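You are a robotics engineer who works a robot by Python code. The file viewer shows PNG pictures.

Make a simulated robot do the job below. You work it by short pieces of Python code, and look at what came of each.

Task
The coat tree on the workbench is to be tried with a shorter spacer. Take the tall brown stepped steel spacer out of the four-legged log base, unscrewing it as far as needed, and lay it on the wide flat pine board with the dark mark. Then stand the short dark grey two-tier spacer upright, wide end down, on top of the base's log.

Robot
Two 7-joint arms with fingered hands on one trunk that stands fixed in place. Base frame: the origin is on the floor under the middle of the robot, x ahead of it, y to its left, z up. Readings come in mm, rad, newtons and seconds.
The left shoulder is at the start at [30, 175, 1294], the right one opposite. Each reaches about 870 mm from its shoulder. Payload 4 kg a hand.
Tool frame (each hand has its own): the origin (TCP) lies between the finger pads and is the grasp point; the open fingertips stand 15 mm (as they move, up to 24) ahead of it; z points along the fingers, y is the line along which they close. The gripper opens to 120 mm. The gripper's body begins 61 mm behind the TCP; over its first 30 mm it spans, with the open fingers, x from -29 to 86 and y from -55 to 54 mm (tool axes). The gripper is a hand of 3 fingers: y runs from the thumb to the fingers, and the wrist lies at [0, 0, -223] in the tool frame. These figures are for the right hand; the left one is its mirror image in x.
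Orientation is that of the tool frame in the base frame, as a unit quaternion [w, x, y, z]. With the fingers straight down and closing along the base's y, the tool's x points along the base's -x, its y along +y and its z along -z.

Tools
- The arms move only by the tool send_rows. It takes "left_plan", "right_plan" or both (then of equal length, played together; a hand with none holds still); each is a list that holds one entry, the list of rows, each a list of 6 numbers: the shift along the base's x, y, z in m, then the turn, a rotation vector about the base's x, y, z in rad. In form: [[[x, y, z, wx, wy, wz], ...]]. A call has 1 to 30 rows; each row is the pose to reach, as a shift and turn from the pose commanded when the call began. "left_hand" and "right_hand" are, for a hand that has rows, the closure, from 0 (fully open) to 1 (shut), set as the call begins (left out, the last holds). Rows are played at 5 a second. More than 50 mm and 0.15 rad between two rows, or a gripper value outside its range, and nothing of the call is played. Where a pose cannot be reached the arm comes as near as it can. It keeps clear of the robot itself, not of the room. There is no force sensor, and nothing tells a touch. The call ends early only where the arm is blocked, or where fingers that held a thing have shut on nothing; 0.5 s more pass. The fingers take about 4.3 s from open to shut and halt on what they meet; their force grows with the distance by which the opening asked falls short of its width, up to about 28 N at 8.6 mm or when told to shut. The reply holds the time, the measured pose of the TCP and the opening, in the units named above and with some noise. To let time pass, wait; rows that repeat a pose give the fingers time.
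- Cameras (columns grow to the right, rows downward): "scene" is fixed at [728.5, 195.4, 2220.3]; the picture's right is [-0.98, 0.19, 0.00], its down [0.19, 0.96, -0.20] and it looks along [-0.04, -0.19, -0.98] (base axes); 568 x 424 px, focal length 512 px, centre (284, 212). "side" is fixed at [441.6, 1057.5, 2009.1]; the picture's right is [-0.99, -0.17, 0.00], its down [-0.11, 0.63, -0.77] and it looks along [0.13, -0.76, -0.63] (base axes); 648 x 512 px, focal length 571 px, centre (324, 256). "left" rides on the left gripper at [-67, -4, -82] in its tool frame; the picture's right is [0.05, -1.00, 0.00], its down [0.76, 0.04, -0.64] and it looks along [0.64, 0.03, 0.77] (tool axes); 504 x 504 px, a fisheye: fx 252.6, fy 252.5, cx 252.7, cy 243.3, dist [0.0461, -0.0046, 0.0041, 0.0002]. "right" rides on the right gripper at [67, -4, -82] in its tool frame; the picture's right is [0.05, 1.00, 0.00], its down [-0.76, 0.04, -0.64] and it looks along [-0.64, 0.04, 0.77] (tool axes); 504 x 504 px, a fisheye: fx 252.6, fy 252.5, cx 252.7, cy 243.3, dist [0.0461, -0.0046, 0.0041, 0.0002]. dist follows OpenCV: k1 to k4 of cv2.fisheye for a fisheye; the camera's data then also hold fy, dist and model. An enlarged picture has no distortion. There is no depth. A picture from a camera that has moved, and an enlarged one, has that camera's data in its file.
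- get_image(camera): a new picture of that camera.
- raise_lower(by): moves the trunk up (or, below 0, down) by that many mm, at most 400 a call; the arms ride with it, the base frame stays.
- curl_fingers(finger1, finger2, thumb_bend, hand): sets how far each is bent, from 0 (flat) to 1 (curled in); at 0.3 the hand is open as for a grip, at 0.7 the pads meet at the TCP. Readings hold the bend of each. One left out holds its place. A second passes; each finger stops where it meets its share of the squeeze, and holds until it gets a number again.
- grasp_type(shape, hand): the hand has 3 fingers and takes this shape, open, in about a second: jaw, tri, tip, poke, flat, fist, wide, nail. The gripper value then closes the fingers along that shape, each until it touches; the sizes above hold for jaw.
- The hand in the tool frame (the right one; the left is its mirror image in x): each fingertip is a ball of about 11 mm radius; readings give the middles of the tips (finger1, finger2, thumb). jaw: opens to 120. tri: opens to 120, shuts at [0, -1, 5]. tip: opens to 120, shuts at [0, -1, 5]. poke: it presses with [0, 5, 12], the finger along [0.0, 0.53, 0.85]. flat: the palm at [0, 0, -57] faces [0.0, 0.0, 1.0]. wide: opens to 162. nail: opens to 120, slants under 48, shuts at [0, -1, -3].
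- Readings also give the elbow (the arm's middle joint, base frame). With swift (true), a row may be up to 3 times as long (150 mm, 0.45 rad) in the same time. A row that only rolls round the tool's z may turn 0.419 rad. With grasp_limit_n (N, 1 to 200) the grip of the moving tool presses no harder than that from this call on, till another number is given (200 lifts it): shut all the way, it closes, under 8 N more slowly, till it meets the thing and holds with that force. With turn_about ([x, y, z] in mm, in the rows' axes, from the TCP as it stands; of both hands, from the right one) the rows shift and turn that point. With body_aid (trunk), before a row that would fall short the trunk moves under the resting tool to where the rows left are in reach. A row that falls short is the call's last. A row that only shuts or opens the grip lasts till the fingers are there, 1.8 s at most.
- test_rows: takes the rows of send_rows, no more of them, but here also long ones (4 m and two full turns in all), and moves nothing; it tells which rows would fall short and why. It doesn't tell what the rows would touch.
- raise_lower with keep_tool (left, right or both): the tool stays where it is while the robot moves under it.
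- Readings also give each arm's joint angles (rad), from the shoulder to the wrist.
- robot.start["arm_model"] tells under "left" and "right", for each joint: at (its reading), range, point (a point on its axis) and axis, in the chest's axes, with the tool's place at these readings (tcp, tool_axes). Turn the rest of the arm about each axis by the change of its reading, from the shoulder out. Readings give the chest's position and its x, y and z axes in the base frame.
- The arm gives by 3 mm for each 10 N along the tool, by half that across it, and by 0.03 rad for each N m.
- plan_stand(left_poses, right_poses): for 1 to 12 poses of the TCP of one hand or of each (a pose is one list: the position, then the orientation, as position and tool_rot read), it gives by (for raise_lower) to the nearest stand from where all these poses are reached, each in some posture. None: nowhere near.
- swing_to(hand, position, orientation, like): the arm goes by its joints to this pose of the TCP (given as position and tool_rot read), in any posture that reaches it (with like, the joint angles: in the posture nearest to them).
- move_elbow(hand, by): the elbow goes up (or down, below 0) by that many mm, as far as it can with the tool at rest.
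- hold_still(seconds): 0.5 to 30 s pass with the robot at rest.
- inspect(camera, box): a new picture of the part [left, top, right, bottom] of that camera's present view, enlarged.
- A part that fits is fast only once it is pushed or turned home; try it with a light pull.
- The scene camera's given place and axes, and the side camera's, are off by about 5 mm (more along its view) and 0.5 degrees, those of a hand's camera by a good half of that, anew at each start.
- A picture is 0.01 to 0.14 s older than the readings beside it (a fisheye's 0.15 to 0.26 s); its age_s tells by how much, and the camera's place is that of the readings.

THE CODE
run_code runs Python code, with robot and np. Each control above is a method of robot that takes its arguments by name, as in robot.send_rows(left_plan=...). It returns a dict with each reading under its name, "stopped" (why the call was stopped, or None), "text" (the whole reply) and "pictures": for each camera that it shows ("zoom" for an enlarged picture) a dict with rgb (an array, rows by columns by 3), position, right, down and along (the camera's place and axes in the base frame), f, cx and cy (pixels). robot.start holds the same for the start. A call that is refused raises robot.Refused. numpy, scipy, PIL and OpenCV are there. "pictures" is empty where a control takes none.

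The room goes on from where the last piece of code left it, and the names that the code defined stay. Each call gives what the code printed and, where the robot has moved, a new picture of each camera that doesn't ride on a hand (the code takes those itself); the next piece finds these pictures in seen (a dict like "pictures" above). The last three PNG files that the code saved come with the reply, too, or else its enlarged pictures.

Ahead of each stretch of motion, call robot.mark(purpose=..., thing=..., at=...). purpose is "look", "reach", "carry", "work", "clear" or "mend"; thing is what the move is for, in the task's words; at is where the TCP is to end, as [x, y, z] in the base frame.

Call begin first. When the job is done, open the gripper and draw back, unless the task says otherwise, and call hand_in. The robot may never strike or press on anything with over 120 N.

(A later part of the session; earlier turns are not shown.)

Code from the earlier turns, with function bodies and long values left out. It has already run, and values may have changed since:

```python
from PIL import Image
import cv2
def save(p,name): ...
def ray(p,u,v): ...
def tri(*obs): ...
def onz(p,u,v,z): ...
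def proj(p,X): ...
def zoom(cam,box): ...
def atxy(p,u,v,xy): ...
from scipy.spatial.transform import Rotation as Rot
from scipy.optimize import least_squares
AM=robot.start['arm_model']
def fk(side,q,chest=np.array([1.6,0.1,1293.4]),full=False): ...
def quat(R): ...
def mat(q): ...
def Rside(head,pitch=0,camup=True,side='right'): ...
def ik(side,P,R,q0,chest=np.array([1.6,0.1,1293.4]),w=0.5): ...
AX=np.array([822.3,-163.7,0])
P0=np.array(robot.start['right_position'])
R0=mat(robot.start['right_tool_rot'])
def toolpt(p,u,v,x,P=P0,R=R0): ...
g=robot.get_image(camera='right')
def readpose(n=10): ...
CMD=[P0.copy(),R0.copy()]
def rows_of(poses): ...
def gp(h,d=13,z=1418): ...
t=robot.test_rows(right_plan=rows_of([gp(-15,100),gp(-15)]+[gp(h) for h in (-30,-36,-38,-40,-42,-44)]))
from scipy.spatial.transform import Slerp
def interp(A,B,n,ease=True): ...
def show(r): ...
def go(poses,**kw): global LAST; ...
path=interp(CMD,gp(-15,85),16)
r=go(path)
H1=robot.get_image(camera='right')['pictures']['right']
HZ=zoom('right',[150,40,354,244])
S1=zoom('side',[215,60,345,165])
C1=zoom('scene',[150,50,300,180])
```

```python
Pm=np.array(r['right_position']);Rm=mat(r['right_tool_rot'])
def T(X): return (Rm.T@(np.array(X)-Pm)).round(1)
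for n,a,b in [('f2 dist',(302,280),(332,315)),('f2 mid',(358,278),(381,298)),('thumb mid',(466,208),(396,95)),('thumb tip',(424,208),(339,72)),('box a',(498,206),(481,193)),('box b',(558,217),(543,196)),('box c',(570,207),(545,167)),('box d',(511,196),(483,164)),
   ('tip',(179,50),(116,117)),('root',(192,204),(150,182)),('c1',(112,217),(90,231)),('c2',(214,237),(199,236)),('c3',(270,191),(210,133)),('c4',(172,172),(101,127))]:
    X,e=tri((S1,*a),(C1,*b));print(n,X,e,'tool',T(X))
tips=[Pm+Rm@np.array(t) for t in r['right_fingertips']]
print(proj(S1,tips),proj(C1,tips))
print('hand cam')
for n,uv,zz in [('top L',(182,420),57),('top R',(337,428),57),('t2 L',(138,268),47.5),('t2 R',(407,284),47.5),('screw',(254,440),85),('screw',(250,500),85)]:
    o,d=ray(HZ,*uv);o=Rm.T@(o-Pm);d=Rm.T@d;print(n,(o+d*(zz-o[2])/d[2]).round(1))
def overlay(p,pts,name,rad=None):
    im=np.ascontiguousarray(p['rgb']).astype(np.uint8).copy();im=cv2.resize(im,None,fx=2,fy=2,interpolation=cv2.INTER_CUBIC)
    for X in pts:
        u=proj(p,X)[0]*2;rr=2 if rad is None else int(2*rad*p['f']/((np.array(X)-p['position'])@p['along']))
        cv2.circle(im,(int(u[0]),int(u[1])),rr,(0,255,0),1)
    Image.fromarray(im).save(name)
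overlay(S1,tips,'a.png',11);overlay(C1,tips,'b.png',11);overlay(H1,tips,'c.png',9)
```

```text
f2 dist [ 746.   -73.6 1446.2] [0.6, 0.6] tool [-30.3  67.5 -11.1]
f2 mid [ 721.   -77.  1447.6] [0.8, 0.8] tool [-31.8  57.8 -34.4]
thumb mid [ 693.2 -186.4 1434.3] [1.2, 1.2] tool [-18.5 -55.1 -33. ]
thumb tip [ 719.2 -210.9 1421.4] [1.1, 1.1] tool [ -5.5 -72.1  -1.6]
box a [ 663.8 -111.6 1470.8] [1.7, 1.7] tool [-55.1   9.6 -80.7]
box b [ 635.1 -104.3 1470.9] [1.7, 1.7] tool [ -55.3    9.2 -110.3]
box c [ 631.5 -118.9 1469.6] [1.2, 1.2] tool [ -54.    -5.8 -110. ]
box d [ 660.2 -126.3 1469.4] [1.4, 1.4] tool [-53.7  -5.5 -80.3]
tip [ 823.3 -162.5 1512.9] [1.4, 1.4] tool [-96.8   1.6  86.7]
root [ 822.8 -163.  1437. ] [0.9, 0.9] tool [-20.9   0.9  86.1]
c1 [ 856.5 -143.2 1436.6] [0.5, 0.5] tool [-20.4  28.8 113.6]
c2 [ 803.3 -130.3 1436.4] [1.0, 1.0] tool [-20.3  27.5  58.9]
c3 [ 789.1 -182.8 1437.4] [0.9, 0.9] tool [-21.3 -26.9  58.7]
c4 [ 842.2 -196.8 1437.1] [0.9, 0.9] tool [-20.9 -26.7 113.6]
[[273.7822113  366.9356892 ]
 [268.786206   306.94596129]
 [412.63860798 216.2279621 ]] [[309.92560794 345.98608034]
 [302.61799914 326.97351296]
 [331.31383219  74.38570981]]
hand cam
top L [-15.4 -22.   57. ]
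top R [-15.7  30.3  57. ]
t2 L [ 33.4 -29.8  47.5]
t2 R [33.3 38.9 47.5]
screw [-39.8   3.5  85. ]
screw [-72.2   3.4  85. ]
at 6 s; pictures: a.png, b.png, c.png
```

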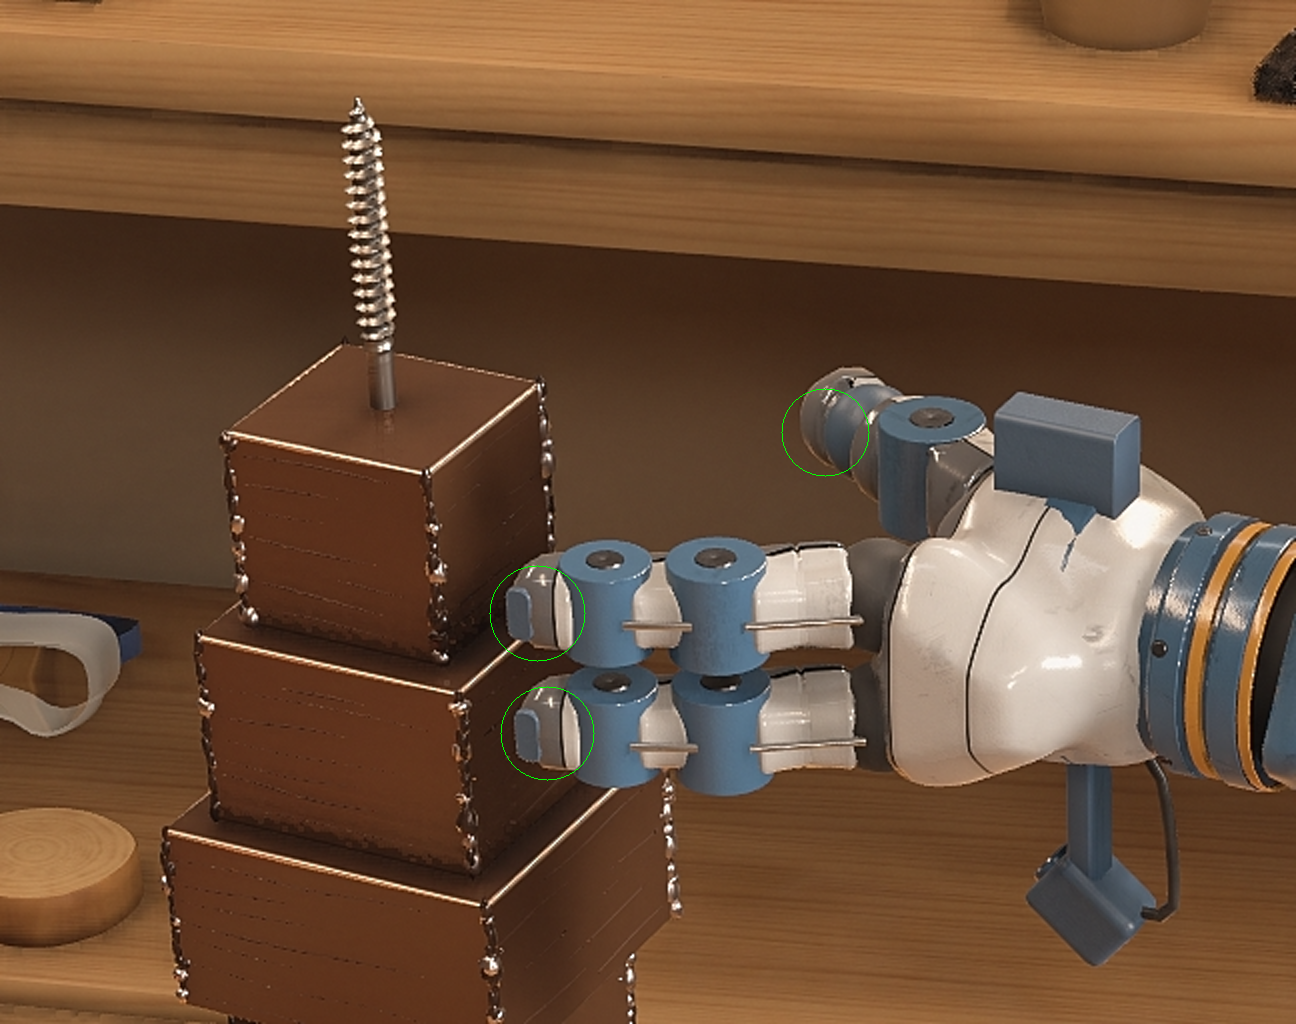

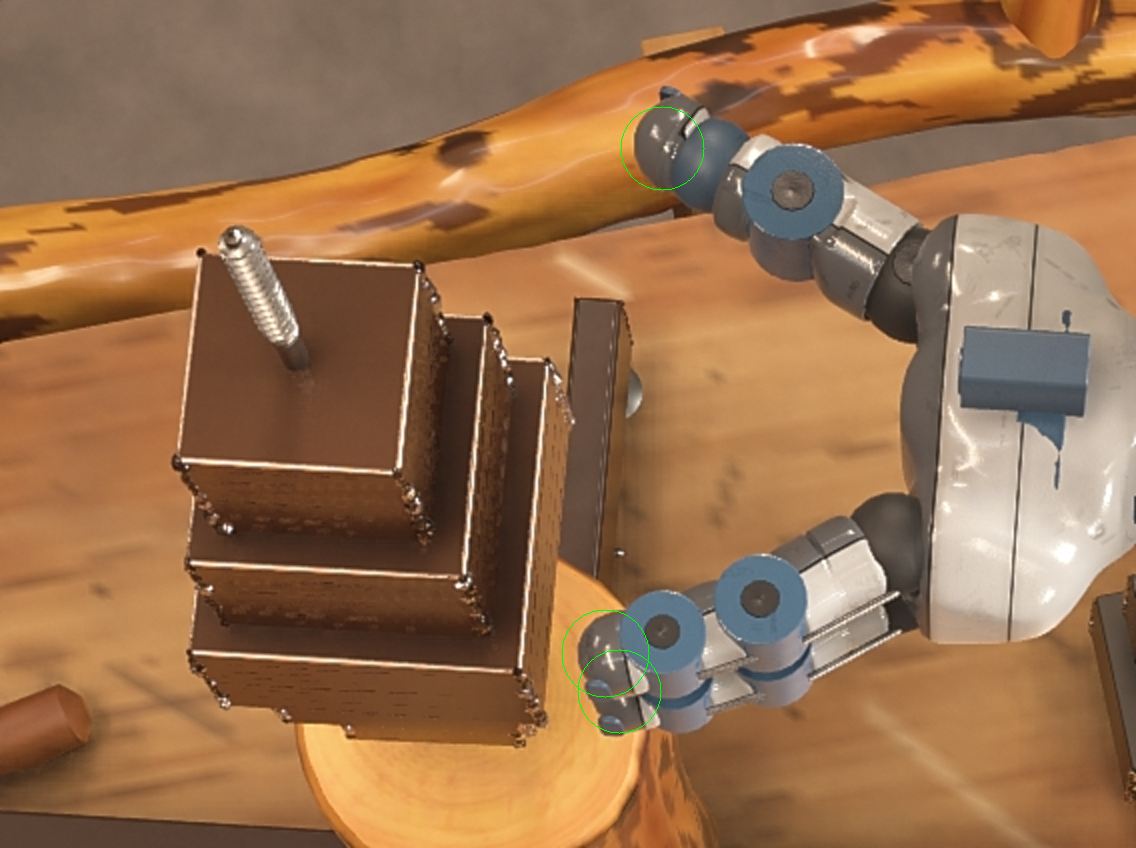

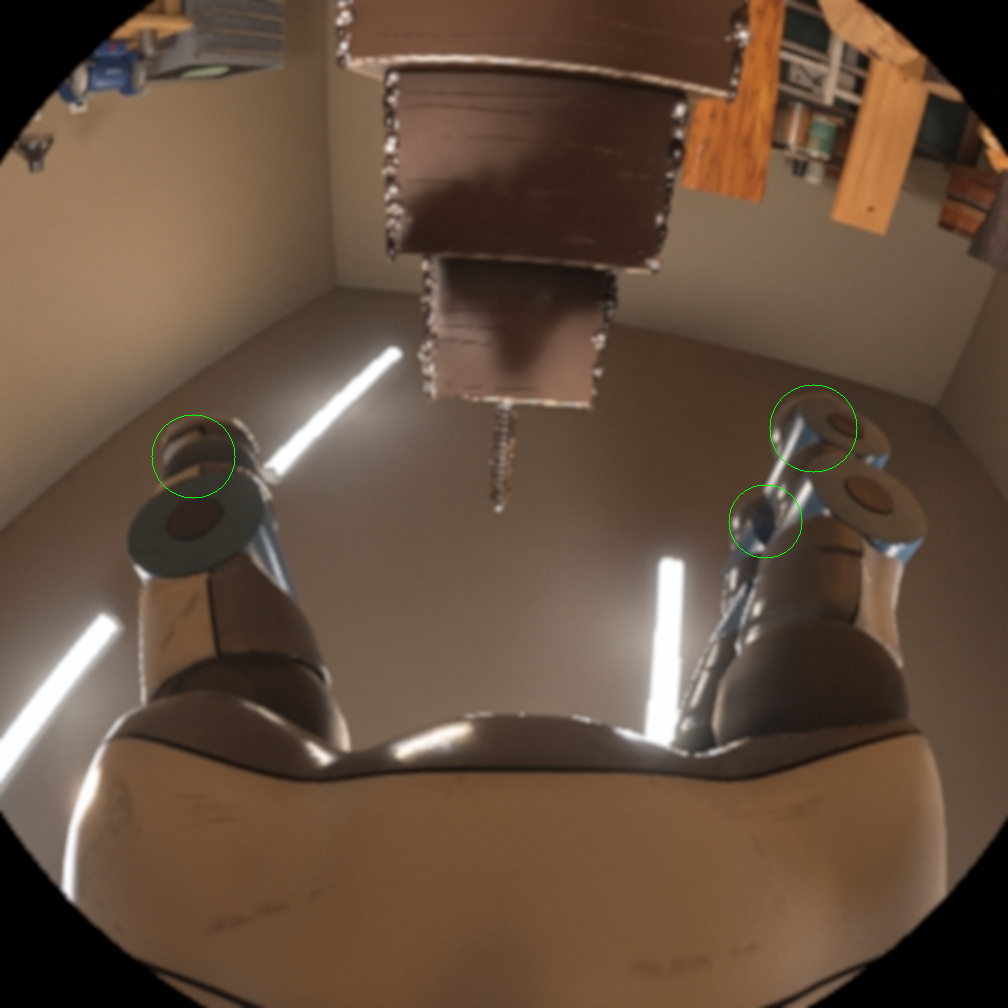

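```python
def camadj(p,Pm,Rm,t,w):
    q=dict(p);Q=Rm@Rot.from_rotvec(w).as_matrix()@Rm.T
    q['position']=np.array(p['position'])+Rm@t
    for k in ('right','down','along'): q[k]=Q@np.array(p[k])
    return q
def res(x):
    b=x[:3];h=camadj(H1,Pm,Rm,x[3:6],x[6:9]);hz=camadj(HZ,Pm,Rm,x[3:6],x[6:9]);o=[]
    W=lambda t:Pm+Rm@t
    for t,uv in [((-31.8,57.8,-34.4),(434.5,246.5)),((-30.3,67.5,-11.1),(421.5,212.5)),((-18.5,-55.1,-33),(97,258.5))]:
        t=(np.array(t)-b)*[-1,1,1];o+=list((proj(h,W(t))[0]-uv)/2)
    for t,uv in [((-20.6,28,58.8),(337,428)),((-20.8,-26.9,58.7),(182,420)),((28.8,38,49),(407,284)),((28.8,-36.5,49),(138,268))]:
        o+=list((proj(hz,W(np.array(t)-b))[0]-uv)/2.5)
    o+=list((proj(h,W(np.array([-96.5,1,86.5])-b))[0]-(249.5,255.5))/1.5)
    o+=list(x[3:6]/4)+list(x[6:9]/0.006)+[(b[1]-1.3)/1,(b[2]+2)/1.5]
    return np.array(o)
s=least_squares(res,np.zeros(9));print(s.x.round(3),s.fun.round(1))
HC=(s.x[3:6],s.x[6:9])
print('axis top',Pm+Rm@(np.array([-20.8,0.8,86.2])-s.x[:3]))
print(H1['position'],HZ['position'],Pm+Rm@np.array([67,-4,-82]))
```

```text
[-5.255e+00  1.043e+00 -2.593e+00  2.785e+00 -4.116e+00 -4.217e+00
  5.000e-03  5.000e-03 -2.000e-03] [ 0.7 -0.1  0.9  0.6  1.  -0.1 -0.4 -1.6 -0.3 -1.3  0.   1.2 -1.9  0.8
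  0.8 -0.1  0.7 -1.  -1.1  0.8  0.8 -0.4 -0.3 -0.4]
axis top [ 825.07936053 -164.84070741 1431.69416305]
[ 660.  -122.9 1349.2] [ 660.  -122.9 1349.2] [ 659.33303405 -124.43015568 1348.66880604]
at 6 s; pictures: none, as the robot has not moved
```

```python
cp=[robot.get_image(camera='right')['pictures']['right']['position'] for i in range(6)]
print(np.mean(cp,0),np.std(cp,0))
AX=np.array([825.,-164.8,0])
def gp(h,d=13,z=1414.5):
    R=Rside(h,0,False);return (AX+[0,0,z]-d*R[:,2],R)
for a in (44,46,48):
    print(a,robot.test_rows(right_plan=rows_of([gp(-15)]+[gp(h) for h in (0,15,30,36,40,a)]))['text'].split('\n')[0])
for a in (-40,-42,-44,-46):
    print(a,robot.test_rows(right_plan=rows_of([gp(-15)]+[gp(h) for h in (0,15,30,36,42,30,15,0,-15,-30,-36,a)]))['text'].split('\n')[0])
sh=np.array([30.1,-174.8,1404.5])
for h in (-44,-42,-40,40,42,44):
    P,R=gp(h);print(h,np.linalg.norm(P-223*R[:,2]-sh))
```

```text
[ 660.  -122.9 1349.2] [0.00000000e+00 1.42108547e-14 0.00000000e+00]
44 right hand would fall short: row 2, 3, 4, 5, 6, 7 (row 2: joint 5 at its end (1 is at the shoulder); short by 1.0 mm and 0.122 rad; another posture of the arm reaches the last pose; with body_aid the robot looks for a place from which the rows are in reach)
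46 right hand would fall short: row 2, 3, 4, 5, 6, 7 (row 2: joint 5 at its end (1 is at the shoulder); short by 1.0 mm and 0.122 rad; no clear posture reaches the last pose from here; it does with the tool turned by [0.0, 0.0, -0.524] rad about the base axes; with body_aid the robot looks for a place from which the rows are in reach)
48 right hand would fall short: row 2, 3, 4, 5, 6, 7 (row 2: joint 5 at its end (1 is at the shoulder); short by 1.0 mm and 0.122 rad; no clear posture reaches the last pose from here; it does with the tool turned by [0.0, 0.0, -0.524] rad about the base axes; with body_aid the robot looks for a place from which the rows are in reach)
-40 right hand would fall short: row 2, 3, 4, 5, 6, 7, 8, 9 (row 2: joint 5 at its end (1 is at the shoulder); short by 1.0 mm and 0.122 rad; another posture of the arm reaches the last pose; with body_aid the robot looks for a place from which the rows are in reach)
-42 right hand would fall short: row 2, 3, 4, 5, 6, 7, 8, 9 (row 2: joint 5 at its end (1 is at the shoulder); short by 1.0 mm and 0.122 rad; another posture of the arm reaches the last pose; with body_aid the robot looks for a place from which the rows are in reach)
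-44 right hand would fall short: row 2, 3, 4, 5, 6, 7, 8, 9 (row 2: joint 5 at its end (1 is at the shoulder); short by 1.0 mm and 0.122 rad; no clear posture reaches the last pose from here; it does with the tool turned by [0.0, 0.0, 0.524] rad about the base axes; with body_aid the robot looks for a place from which the rows are in reach)
-46 right hand would fall short: row 2, 3, 4, 5, 6, 7, 8, 9, 13 (row 2: joint 5 at its end (1 is at the shoulder); short by 1.0 mm and 0.122 rad; no clear posture reaches the last pose from here; it does with the tool turned by [0.0, 0.0, 0.524] rad about the base axes; with body_aid the robot looks for a place from which the rows are in reach)
-44 648.9604638713108
-42 641.9483768852748
-40 635.1233013986105
40 630.3282422230733
42 637.0095177166595
44 643.8882734224425
at 6 s; pictures: scene, side
```

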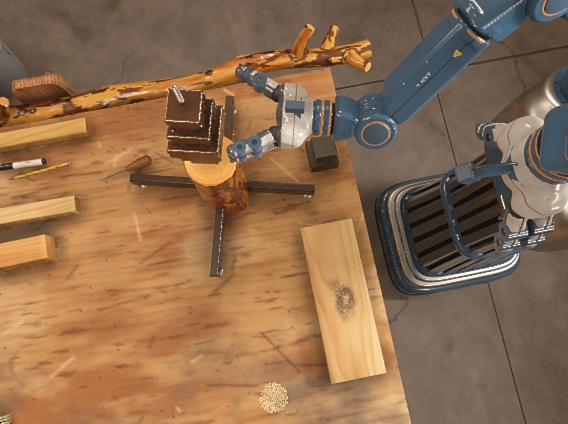

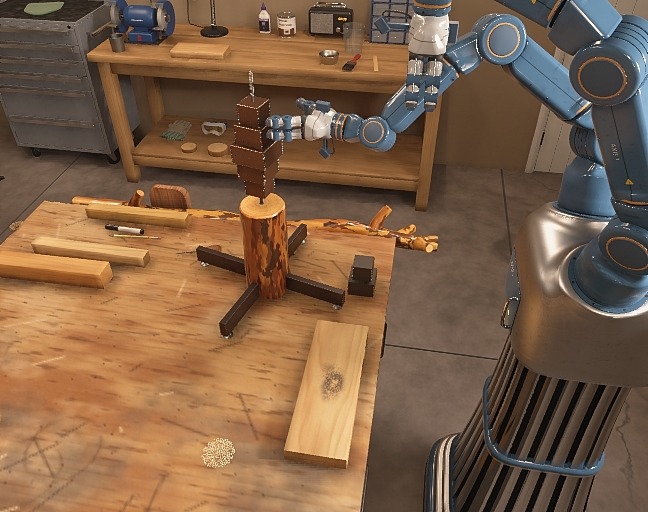

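```python
CH=np.array([0.6,0.2,1404.3])
def swivel(q,chest=CH):
    P,R,pts=fk('right',q,chest,True);u=pts[5]-pts[1];u/=np.linalg.norm(u)
    # use elbow axis direction (robust when straight)
    m=AM['right'];Q=np.eye(3)
    for i in range(3):
        a=np.array(m['axis'][i]);Q=Q@Rot.from_rotvec(a/np.linalg.norm(a)*(q[i]-m['at'][i])).as_matrix()
    n=Q@np.array(m['axis'][3]);e=np.cross(u,n)
    up=np.array([0,0,1.])-u*u[2];up/=np.linalg.norm(up);rt=np.cross(u,up)
    return np.degrees(np.arctan2(e@rt,e@up))
def iks(P,R,sw,q0,chest=CH):
    def f(q):
        p,r=fk('right',q,chest)
        return np.r_[p-P,300*Rot.from_matrix(r@R.T).as_rotvec(),swivel(q,chest)-sw,0.05*(q-q0)]
    s=least_squares(f,q0);return s.x,np.linalg.norm(s.fun[:6])
qn=np.array(LAST['right_joint angles']);print('swivel now',swivel(qn),fk('right',qn,CH)[0])
qf=qn.copy();qf[4]+=np.pi;qf[5]*=-1;qf[6]-=np.pi
for sw in (-10,0,15,30,45,60):
    q=qf.copy();print('sw',sw)
    qt,e=iks(*gp(-15,85),sw,q)
    tr=[fk('right',qn+(qt-qn)*u,CH)[0].round(0) for u in np.linspace(0,1,7)];print(' swing',[list(t) for t in np.array(tr).tolist()])
    for h in (-15,-41,-15,0,15,25,35,43):
        q,e=iks(*gp(h),sw,q);print('  ',h,q.round(2),round(e,1))
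```

```text
swivel now 15.553047635982239 [ 738.96883136 -142.07779399 1417.29668541]
sw -10
 swing [[739.0, -142.0, 1417.0], [710.0, -158.0, 1311.0], [674.0, -123.0, 1245.0], [668.0, -67.0, 1234.0], [700.0, -35.0, 1274.0], [739.0, -61.0, 1344.0], [743.0, -143.0, 1414.0]]
   -15 [-0.43  1.11 -0.59  1.18  0.67 -0.64 -1.95] 0.0
   -41 [-0.36  1.44 -0.52  0.48  1.58 -0.95 -2.86] 0.0
   -15 [-0.43  1.11 -0.59  1.18  0.67 -0.64 -1.95] 0.0
   0 [-0.36  1.05 -0.62  1.26  0.02 -0.64 -1.42] 0.0
   15 [-0.24  1.04 -0.62  1.2  -0.53 -0.74 -0.98] 0.0
   25 [-0.14  1.07 -0.6   1.06 -0.83 -0.84 -0.74] 0.0
   35 [-0.02  1.14 -0.57  0.83 -1.07 -0.96 -0.51] 0.0
   43 [ 0.11  1.3  -0.54  0.43 -1.27 -1.04 -0.24] 0.0
sw 0
 swing [[739.0, -142.0, 1417.0], [710.0, -153.0, 1312.0], [675.0, -109.0, 1249.0], [670.0, -46.0, 1246.0], [702.0, -15.0, 1294.0], [741.0, -50.0, 1361.0], [743.0, -143.0, 1414.0]]
   -15 [-0.33  1.07 -0.4   1.18  0.63 -0.7  -2.08] 0.0
   -41 [-0.33  1.43 -0.34  0.48  1.41 -0.99 -2.86] 0.0
   -15 [-0.33  1.07 -0.4   1.18  0.63 -0.7  -2.08] 0.0
   0 [-0.26  1.   -0.42  1.26  0.03 -0.64 -1.59] 0.0
   15 [-0.15  0.99 -0.42  1.2  -0.57 -0.69 -1.11] 0.0
   25 [-0.06  1.03 -0.41  1.06 -0.92 -0.77 -0.82] 0.0
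   35 [ 0.04  1.11 -0.38  0.83 -1.21 -0.89 -0.54] 0.0
   43 [ 0.15  1.28 -0.36  0.43 -1.44 -1.   -0.25] 0.0
sw 15
 swing [[739.0, -142.0, 1417.0], [711.0, -145.0, 1310.0], [675.0, -88.0, 1251.0], [671.0, -16.0, 1261.0], [703.0, 12.0, 1320.0], [742.0, -37.0, 1385.0], [743.0, -143.0, 1414.0]]
   -15 [-0.18  1.03 -0.1   1.18  0.55 -0.78 -2.26] 0.0
   -41 [-0.27  1.41 -0.08  0.48  1.17 -1.06 -2.88] 0.0
   -15 [-0.18  1.03 -0.1   1.18  0.55 -0.78 -2.26] 0.0
   0 [-0.08  0.96 -0.11  1.26  0.04 -0.64 -1.86] 0.0
   15 [ 0.02  0.95 -0.11  1.2  -0.62 -0.6  -1.32] 0.0
   25 [ 0.09  1.   -0.1   1.06 -1.05 -0.66 -0.93] 0.0
   35 [ 0.15  1.09 -0.09  0.83 -1.42 -0.79 -0.58] 0.0
   43 [ 0.2   1.27 -0.08  0.43 -1.69 -0.94 -0.25] 0.0
sw 30
 swing [[739.0, -142.0, 1417.0], [710.0, -136.0, 1304.0], [673.0, -66.0, 1248.0], [667.0, 13.0, 1270.0], [701.0, 35.0, 1341.0], [742.0, -27.0, 1404.0], [743.0, -143.0, 1414.0]]
   -15 [-0.01  1.04  0.2   1.18  0.46 -0.86 -2.44] 0.0
   -41 [-0.21  1.42  0.19  0.48  0.93 -1.11 -2.92] 0.0
   -15 [-0.01  1.04  0.2   1.18  0.46 -0.86 -2.44] 0.0
   0 [ 0.1   0.97  0.21  1.26  0.04 -0.65 -2.13] 0.0
   15 [ 0.19  0.96  0.21  1.2  -0.63 -0.51 -1.55] 0.0
   25 [ 0.24  1.    0.21  1.06 -1.19 -0.54 -1.04] 0.0
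   35 [ 0.27  1.1   0.2   0.83 -1.66 -0.68 -0.59] 0.0
   43 [ 0.26  1.27  0.19  0.43 -1.96 -0.89 -0.23] 0.0
sw 45
 swing [[739.0, -142.0, 1417.0], [709.0, -124.0, 1294.0], [668.0, -41.0, 1239.0], [660.0, 43.0, 1274.0], [695.0, 58.0, 1357.0], [740.0, -18.0, 1419.0], [743.0, -143.0, 1414.0]]
   -15 [ 0.14  1.09  0.5   1.18  0.36 -0.92 -2.62] 0.0
   -41 [-0.15  1.44  0.45  0.48  0.7  -1.16 -2.97] 0.0
   -15 [ 0.14  1.09  0.5   1.18  0.36 -0.92 -2.62] 0.0
   0 [ 0.26  1.02  0.52  1.26  0.04 -0.66 -2.39] 0.0
   15 [ 0.35  1.01  0.52  1.2  -0.6  -0.42 -1.83] 0.0
   25 [ 0.38  1.05  0.51  1.06 -1.33 -0.41 -1.13] 0.0
   35 [ 0.37  1.13  0.49  0.83 -1.93 -0.57 -0.55] 0.0
   43 [ 0.31  1.29  0.46  0.43 -2.24 -0.84 -0.19] 0.0
sw 60
 swing [[739.0, -142.0, 1417.0], [707.0, -111.0, 1281.0], [660.0, -14.0, 1227.0], [648.0, 75.0, 1273.0], [686.0, 83.0, 1368.0], [736.0, -7.0, 1431.0], [743.0, -143.0, 1414.0]]
   -15 [ 0.26  1.17  0.77  1.18  0.25 -0.96 -2.8 ] 0.0
   -41 [-0.1   1.47  0.71  0.48  0.47 -1.2  -3.02] 0.0
   -15 [ 0.26  1.17  0.77  1.18  0.25 -0.96 -2.8 ] 0.0
   0 [ 0.4   1.11  0.8   1.26  0.04 -0.66 -2.65] 0.0
   15 [ 0.48  1.1   0.8   1.19 -0.49 -0.34 -2.18] 0.0
   25 [ 0.49  1.12  0.79  1.06 -1.49 -0.27 -1.2 ] 0.0
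   35 [ 0.46  1.19  0.77  0.83 -2.26 -0.48 -0.44] 0.0
   43 [ 0.36  1.32  0.73  0.43 -2.53 -0.8  -0.13] 0.0
at 6 s; pictures: none, as the robot has not moved
```

```python
qt,e=iks(*gp(-15,85),12,qf)
qm=qn+(qt-qn)*0.34
Pmid,Rmid=fk('right',qm,CH)
robot.mark(purpose='mend',thing='wrist posture for the tall brown stepped steel spacer',at=list(map(float,gp(-15,85)[0])))
r=robot.swing_to(hand='right',position=list(map(float,Pmid)),orientation=quat(Rmid),like=list(map(float,qm)))
CMD[:]=[Pmid,Rmid];show(r)
if not r['stopped'] and np.abs(np.array(r['right_joint angles'])-qm).max()<0.35:
    P,R=gp(-15,85)
    r=robot.swing_to(hand='right',position=list(map(float,P)),orientation=quat(R),like=list(map(float,qt)))
    CMD[:]=[P,R];show(r);LAST=r
    for a in (-40,-42,-44):
        print(a,robot.test_rows(right_plan=rows_of([gp(-15)]+[gp(h) for h in (0,15,30,36,43,30,15,0,-15,-30,-36,a)]))['text'].split('\n')[0])
```

```text
t 7.9 stop None P [ 676.3  -90.  1249.4] dP [ 1.9 -0.3 -1.1] dR(deg) [-0.11  0.21  0.22] gap 120.2
  q [-0.253, 0.866, -0.11, 1.571, -1.548, 0.34, -0.093] elbow [299.7, -175.6, 1603.1] chest [0.3, 0.1, 1404.3] tips [[15.1, 70.2, 4.3], [-14.8, 69.9, 5.1], [-0.1, -72.5, 3.8]]
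t 11.0 stop None P [ 743.9 -143.1 1414.1] dP [ 1.  -0.3 -0.4] dR(deg) [ 0.16 -0.02  0.21] gap 120.2
  q [-0.29, 0.874, -0.173, 1.56, 0.534, -0.965, -2.126] elbow [297.8, -170.8, 1603.3] chest [-0.1, 0.2, 1405.0] tips [[15.5, 71.0, 4.8], [-14.8, 70.6, 4.5], [-0.1, -72.5, 3.8]]
-40 every row is in reach
-42 every row is in reach
-44 every row is in reach
at 11 s; pictures: scene, side
```

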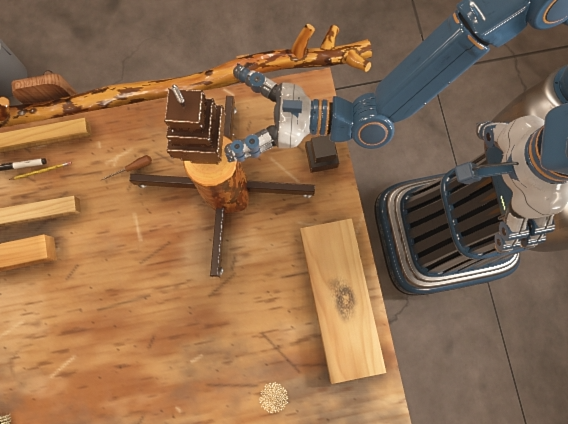

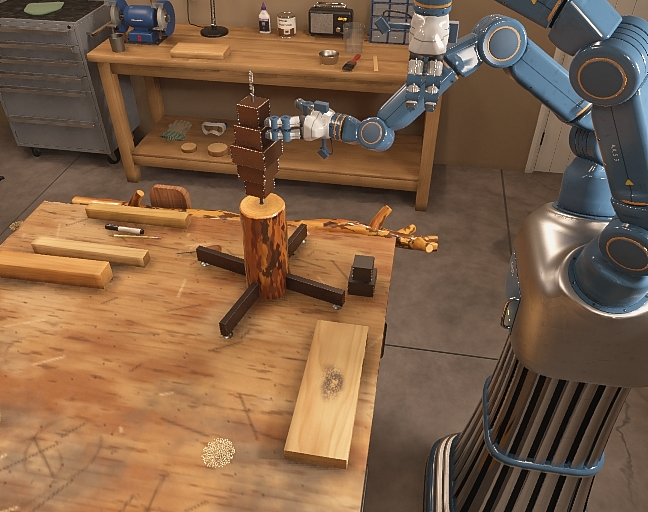

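```python
ZG=1413.5
REF={'side':zoom('side',[215,60,345,165]),'base':zoom('side',[180,180,400,350])}
robot.mark(purpose='reach',thing='tall brown stepped steel spacer',at=list(map(float,gp(-15,13,ZG)[0])))
r=go(interp(CMD,gp(-14.8,13,ZG),6),right_hand=0.25)
S1=zoom('side',[215,60,325,150]);C1=zoom('scene',[150,65,260,150]);H1=robot.get_image(camera='right')['pictures']['right']
save(S1,'a.png');save(C1,'b.png');save(H1,'c.png')
```

```text
t 12.8 stop None P [ 815.4 -160.9 1414.6] dP [3.  0.6 1.1] dR(deg) [ 0.32 -0.04 -0.15] gap 92.5
  q [-0.227, 1.042, -0.197, 1.173, 0.578, -0.75, -2.201] elbow [330.9, -166.0, 1553.9] chest [-0.1, 0.3, 1405.0] tips [[15.3, 56.5, 5.1], [-15.6, 56.2, 5.6], [-0.3, -57.3, 4.3]]
at 13 s; pictures: scene, side, a.png, b.png, c.png
```

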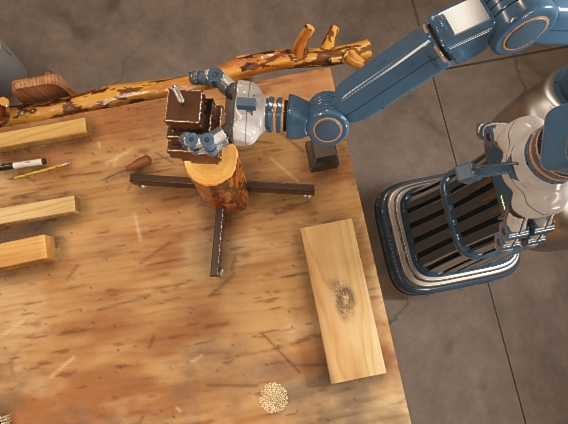

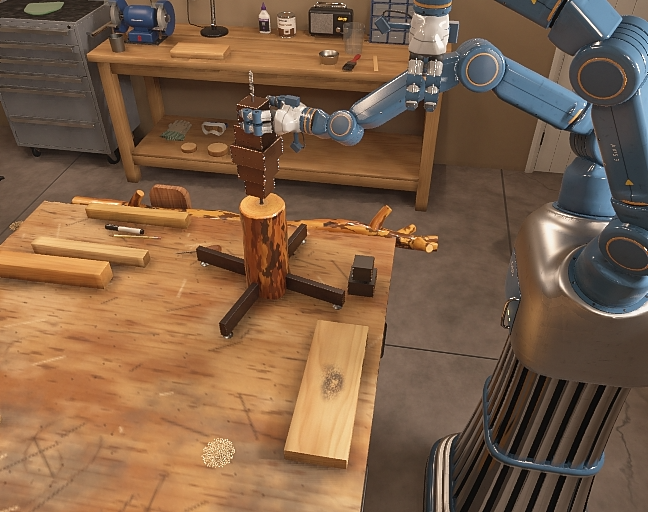

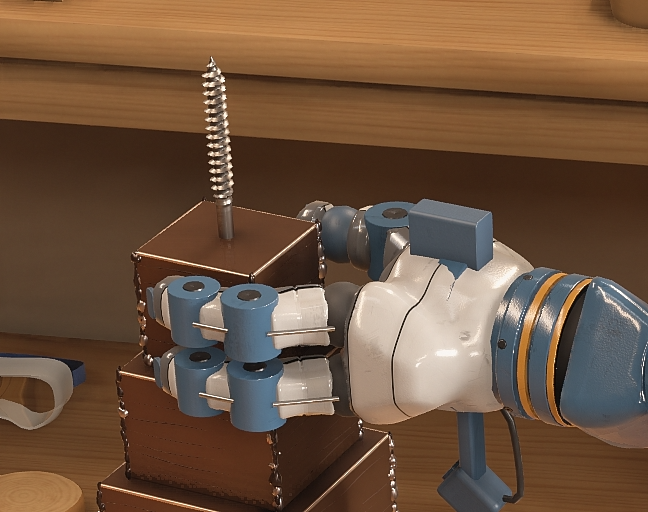

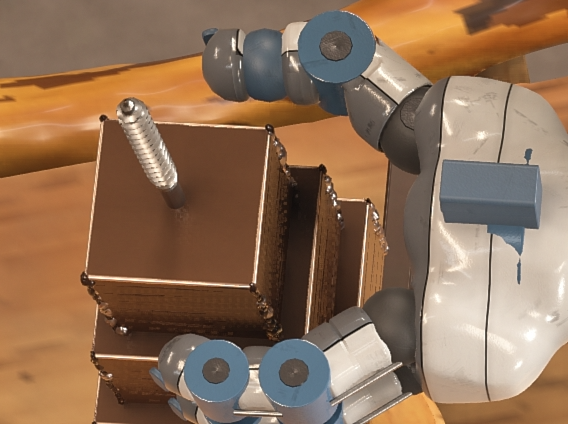

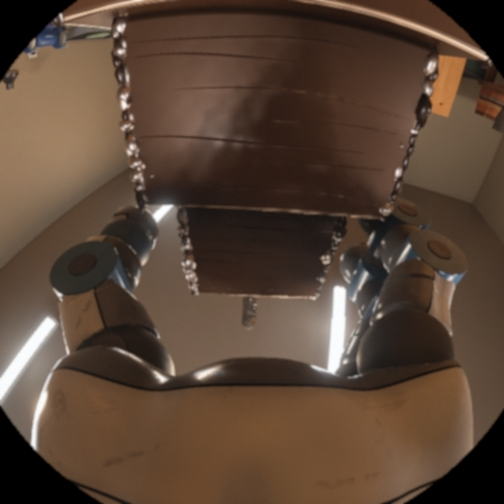

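```python
Pm=np.array(r['right_position']);Rm=mat(r['right_tool_rot'])
BIAS=np.array([-2.3,1.7,4.8])
for n,a,b in [('f2 dist',(193,285),(215,370)),('f2 mid',(250,294),(294,372)),('thumb mid',(395,213),(336,46)),('box a',(409,211),(440,193)),('box b',(478,224),(535,198)),('box c',(492,211),(539,166)),('box d',(424,199),(443,160)),('tip',(211,59),(127,105)),('root',(226,236),(177,204))]:
    X,e=tri((S1,*a),(C1,*b));print(n,X-BIAS,e,'tool',T(X-BIAS))
def snap():
    return dict(top=zoom('side',[215,60,325,150]),ctop=zoom('scene',[150,65,260,150]),low=zoom('side',[225,165,301,225]),base=zoom('side',[180,180,400,350]))
def shift(a,b,box,m=25):
    x0,y0,x1,y1=box
    A=cv2.cvtColor(a['rgb'].astype(np.uint8),cv2.COLOR_RGB2GRAY);B=cv2.cvtColor(b['rgb'].astype(np.uint8),cv2.COLOR_RGB2GRAY)
    B=cv2.copyMakeBorder(B,m,m,m,m,cv2.BORDER_REPLICATE)
    c=cv2.matchTemplate(B[y0:y1+2*m,x0:x1+2*m],A[y0:y1,x0:x1],cv2.TM_CCOEFF_NORMED)
    j,i=np.unravel_index(c.argmax(),c.shape);dx=dy=0
    if 0<i<2*m and 0<j<2*m:
        dx=0.5*(c[j,i-1]-c[j,i+1])/(c[j,i-1]-2*c[j,i]+c[j,i+1]);dy=0.5*(c[j-1,i]-c[j+1,i])/(c[j-1,i]-2*c[j,i]+c[j+1,i])
    return round(float(i-m+dx),1),round(float(j-m+dy),1),round(float(c.max()),2)
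def cmp(a,b):
    print('tip side px(.36mm)',shift(a['top'],b['top'],(196,50,230,100)),'tip scene px(.3mm)',shift(a['ctop'],b['ctop'],(114,95,142,120)),
      'log',shift(a['low'],b['low'],(130,400,510,490)),'legs',shift(a['base'],b['base'],(110,410,170,478)),shift(a['base'],b['base'],(440,320,495,392)),shift(a['base'],b['base'],(40,195,100,265)))
N0=snap()
r=go([tuple(CMD)],right_hand=1.0)
N1=snap();cmp(N0,N1)
save(N1['top'],'a.png');save(N1['ctop'],'b.png');save(N1['low'],'c.png')
```

```text
f2 dist [ 821.6 -103.  1440.1] [1.0, 1.0] tool [-25.2  57.7  -9. ]
f2 mid [ 796.8  -97.2 1440.9] [1.1, 1.1] tool [-26.   56.9 -34.4]
thumb mid [ 765.4 -212.2 1426.7] [1.1, 1.1] tool [-12.4 -62.4 -35.1]
box a [ 740.6 -138.7 1461.6] [0.7, 0.7] tool [-46.9   2.4 -78. ]
box b [ 711.3 -131.3 1461.5] [1.0, 1.0] tool [ -46.8    2.  -108.2]
box c [ 707.9 -141.1 1462.8] [1.2, 1.2] tool [ -48.2   -8.3 -109. ]
box d [ 737.3 -149.3 1462.2] [1.1, 1.1] tool [-47.6  -8.7 -78.5]
tip [ 825.7 -164.  1507.9] [1.3, 1.3] tool [-93.3   0.2  10.7]
root [ 825.4 -164.2 1433.2] [1.0, 1.0] tool [-18.6  -0.5  10.5]
t 15.6 stop None P [ 815.6 -161.5 1414.6] dP [ 3.2 -0.   1.1] dR(deg) [0.33 0.04 0.18] gap 50.5
  q [-0.227, 1.042, -0.197, 1.171, 0.572, -0.747, -2.199] elbow [330.9, -166.0, 1553.9] chest [0.3, 0.4, 1405.0] tips [[15.5, 36.6, 5.9], [-15.0, 36.4, 4.5], [-0.3, -37.0, 3.2]]
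tip side px(.36mm) (1.7, -0.2, 0.94) tip scene px(.3mm) (1.9, -1.1, 0.99) log (-0.0, 0.0, 1.0) legs (-0.0, 0.0, 1.0) (-0.0, -0.0, 1.0) (-0.0, -0.0, 1.0)
at 16 s; pictures: scene, side, a.png, b.png, c.png
```

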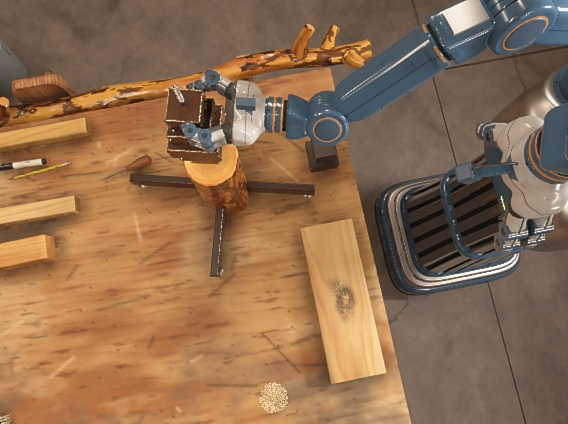

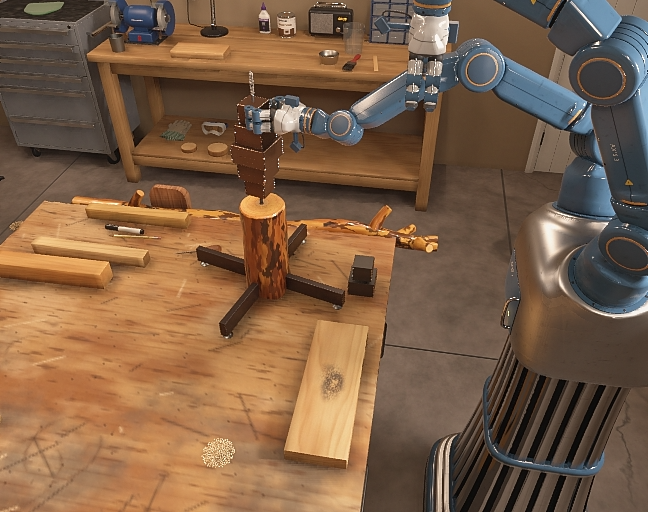

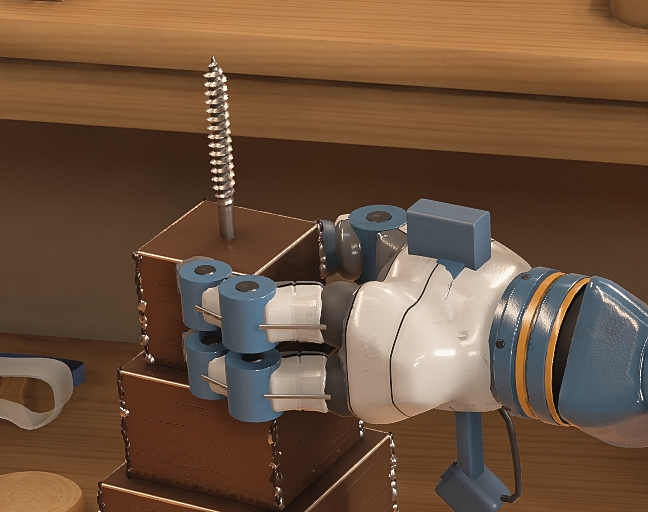

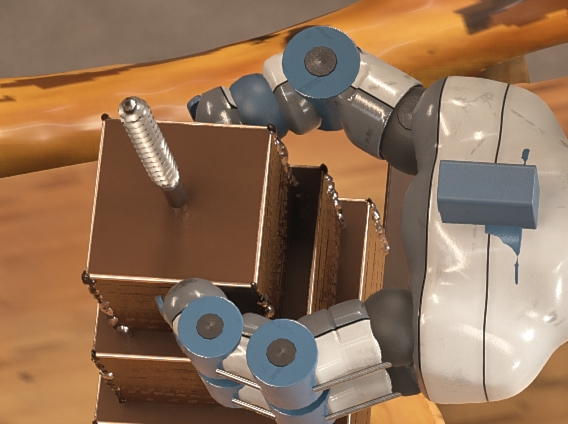

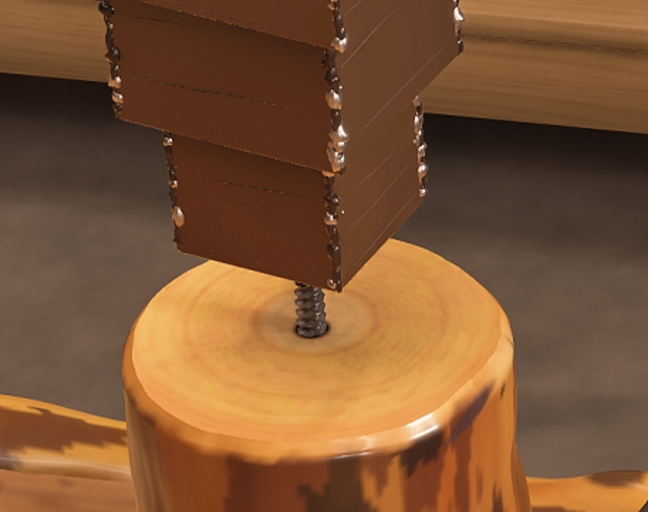

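```python
robot.mark(purpose='work',thing='tall brown stepped steel spacer',at=list(map(float,gp(43,13,ZG)[0])))
r=go([gp(h,13,ZG+0.5*(h+14.8)/25) for h in np.linspace(-14.8,10,7)[1:]])
N2=snap();cmp(N0,N2)
save(N2['top'],'a.png');save(N2['ctop'],'b.png');save(N2['low'],'c.png')
```

```text
t 17.3 stop None P [ 813.5 -166.3 1413.8] dP [ 1.3  0.8 -0.2] dR(deg) [ 0.01 -0.08 -0.43] gap 50.9
  q [0.054, 0.948, 0.019, 1.23, -0.372, -0.581, -1.628] elbow [319.5, -248.6, 1557.6] chest [1.2, 0.3, 1404.3] tips [[15.5, 36.6, 5.9], [-16.1, 35.8, 5.5], [0.2, -36.0, 1.9]]
tip side px(.36mm) (3.9, 0.2, 0.83) tip scene px(.3mm) (4.8, -1.8, 0.87) log (-0.0, 0.0, 1.0) legs (-0.0, 0.0, 1.0) (-0.0, -0.0, 1.0) (-0.0, -0.0, 1.0)
at 17 s; pictures: scene, side, a.png, b.png, c.png
```

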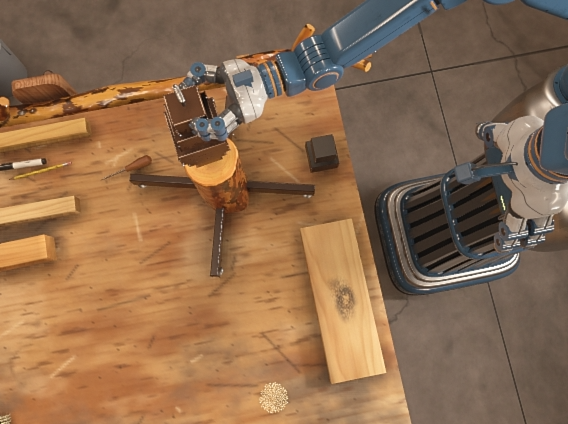

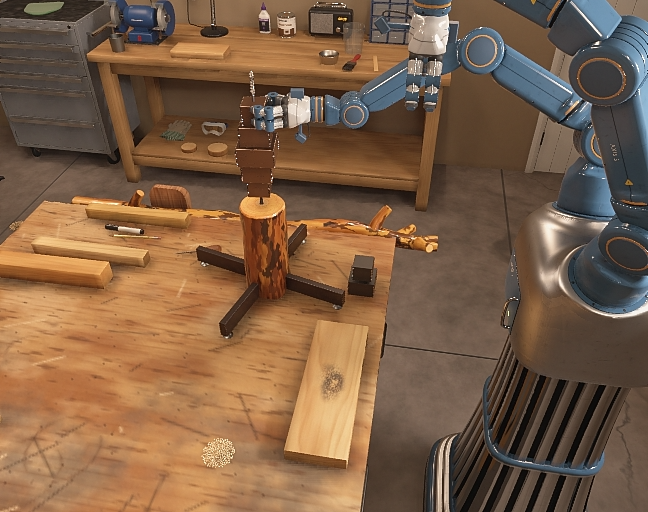

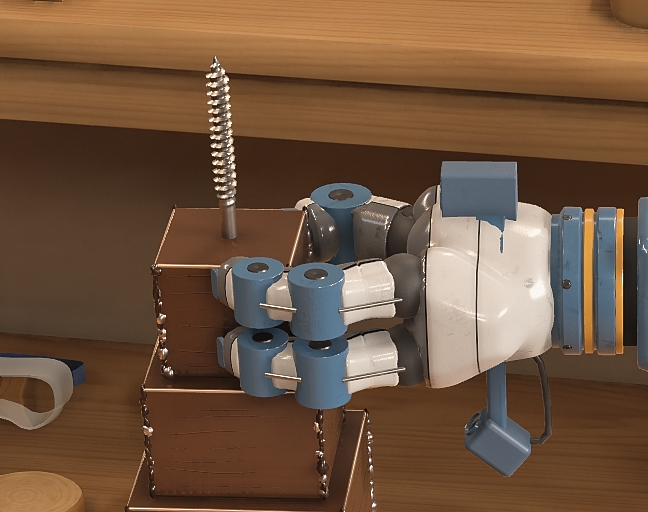

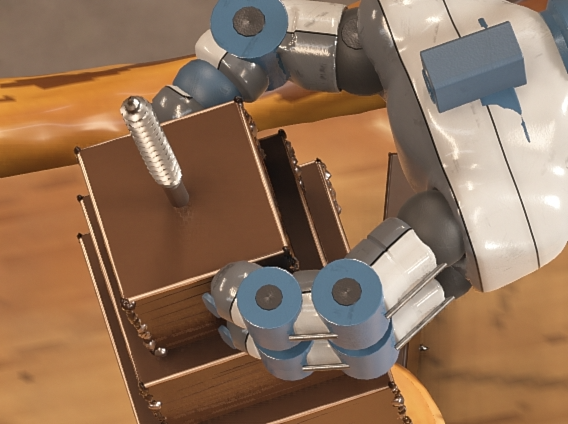

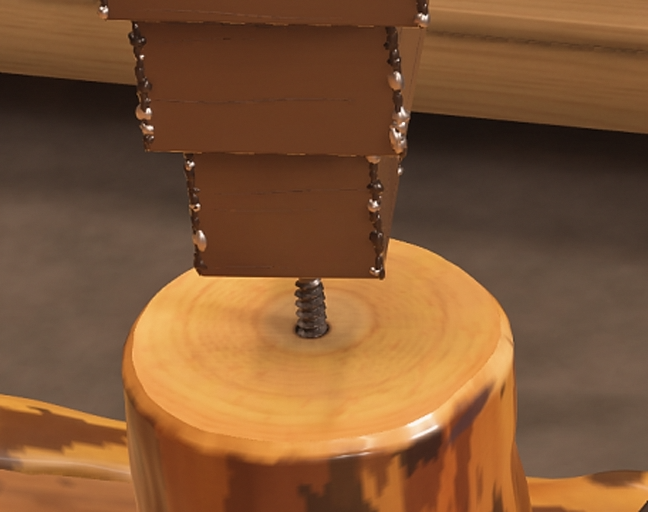

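```python
hs=np.linspace(10,43,9)[1:]
r=go([gp(h,13,ZG+0.5+5*((h-10)/33)**2) for h in hs])
N3=snap();cmp(N0,N3)
save(N3['top'],'a.png');save(N3['ctop'],'b.png');save(N3['low'],'c.png')
```

```text
t 19.3 stop None P [ 819.  -173.  1414.7] dP [ 3.5  0.7 -4.3] dR(deg) [-0.1   0.48 -0.1 ] gap 51.0
  q [0.216, 1.262, 0.014, 0.433, -1.794, -0.918, -0.23] elbow [348.4, -264.5, 1444.5] chest [2.2, -0.4, 1404.0] tips [[16.0, 36.1, 5.0], [-15.1, 35.7, 5.3], [0.2, -36.0, 1.9]]
tip side px(.36mm) (-0.1, 2.4, 0.78) tip scene px(.3mm) (2.0, 4.8, 0.76) log (0.0, 0.0, 1.0) legs (-0.0, 0.0, 1.0) (-0.0, -0.0, 1.0) (-0.0, -0.0, 1.0)
at 19 s; pictures: scene, side, a.png, b.png, c.png
```

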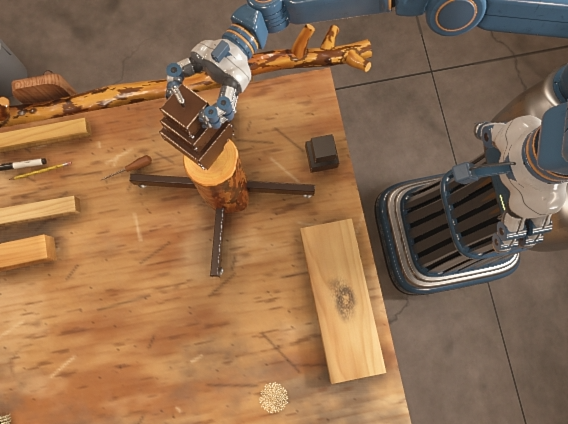

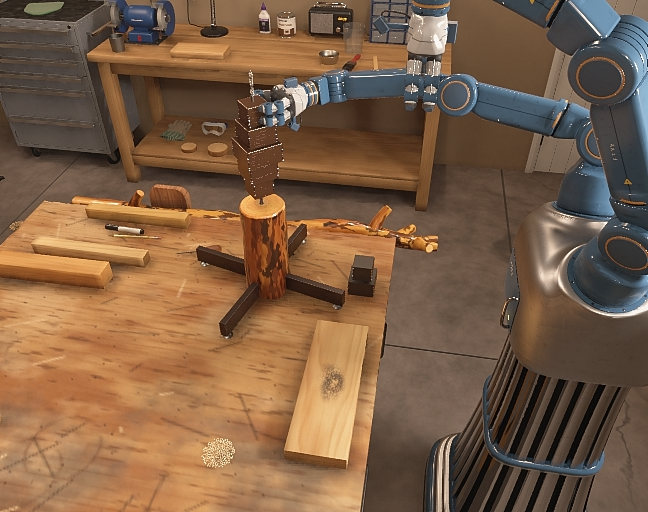

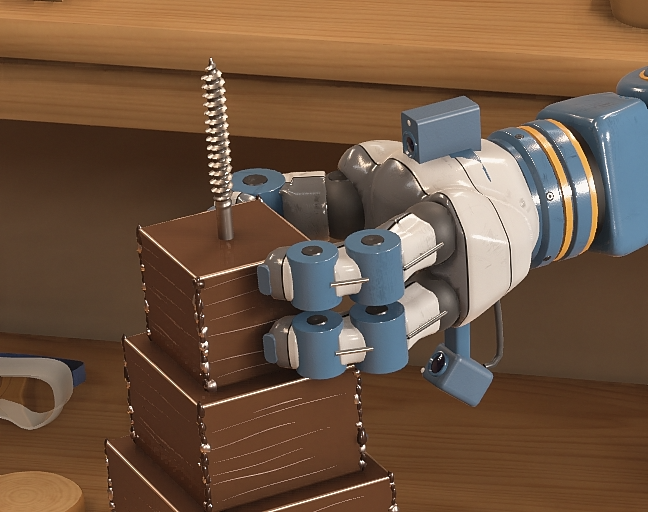

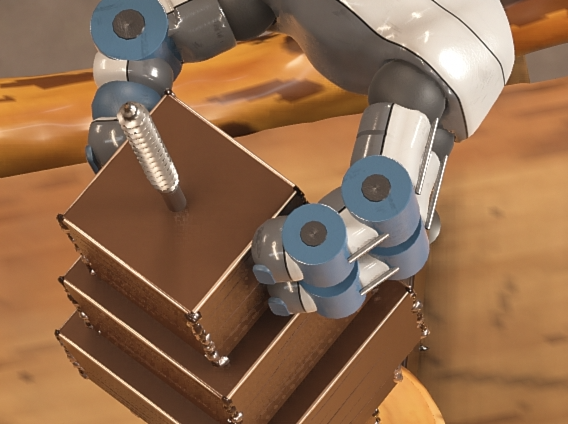

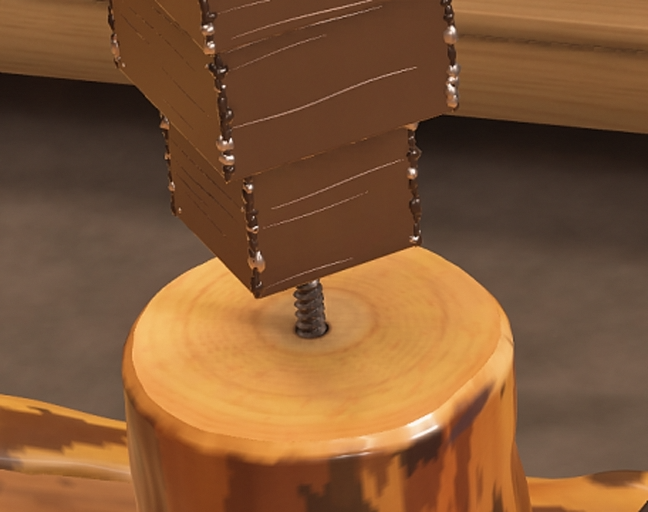

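```python
r=go([gp(43,13,ZG+7.5),gp(43,13,ZG+9.5)])
N4=snap();cmp(N3,N4)
print('spacer',shift(N3['low'],N4['low'],(200,20,300,290)),'hand',shift(N3['top'],N4['top'],(400,95,485,165)),'finger',shift(N3['top'],N4['top'],(256,240,340,370)))
save(N4['top'],'a.png');save(N4['ctop'],'b.png');save(N4['low'],'c.png')
```

```text
t 20.2 stop None P [ 819.6 -173.4 1418. ] dP [ 4.1  0.3 -5. ] dR(deg) [0.14 0.75 0.05] gap 51.0
  q [0.213, 1.279, 0.003, 0.391, -1.801, -0.925, -0.197] elbow [352.6, -260.0, 1435.4] chest [2.7, -0.3, 1403.9] tips [[18.1, 35.9, 4.5], [-13.2, 36.5, 5.4], [0.0, -37.1, 3.4]]
tip side px(.36mm) (-6.0, 0.4, 0.9) tip scene px(.3mm) (-6.2, 5.6, 0.92) log (-0.0, -0.0, 1.0) legs (-0.0, 0.0, 1.0) (-0.0, -0.0, 1.0) (-0.0, -0.0, 1.0)
spacer (-0.3, -0.0, 0.96) hand (-5.0, -5.1, 0.98) finger (-4.9, -1.3, 0.9)
at 20 s; pictures: scene, side, a.png, b.png, c.png
```

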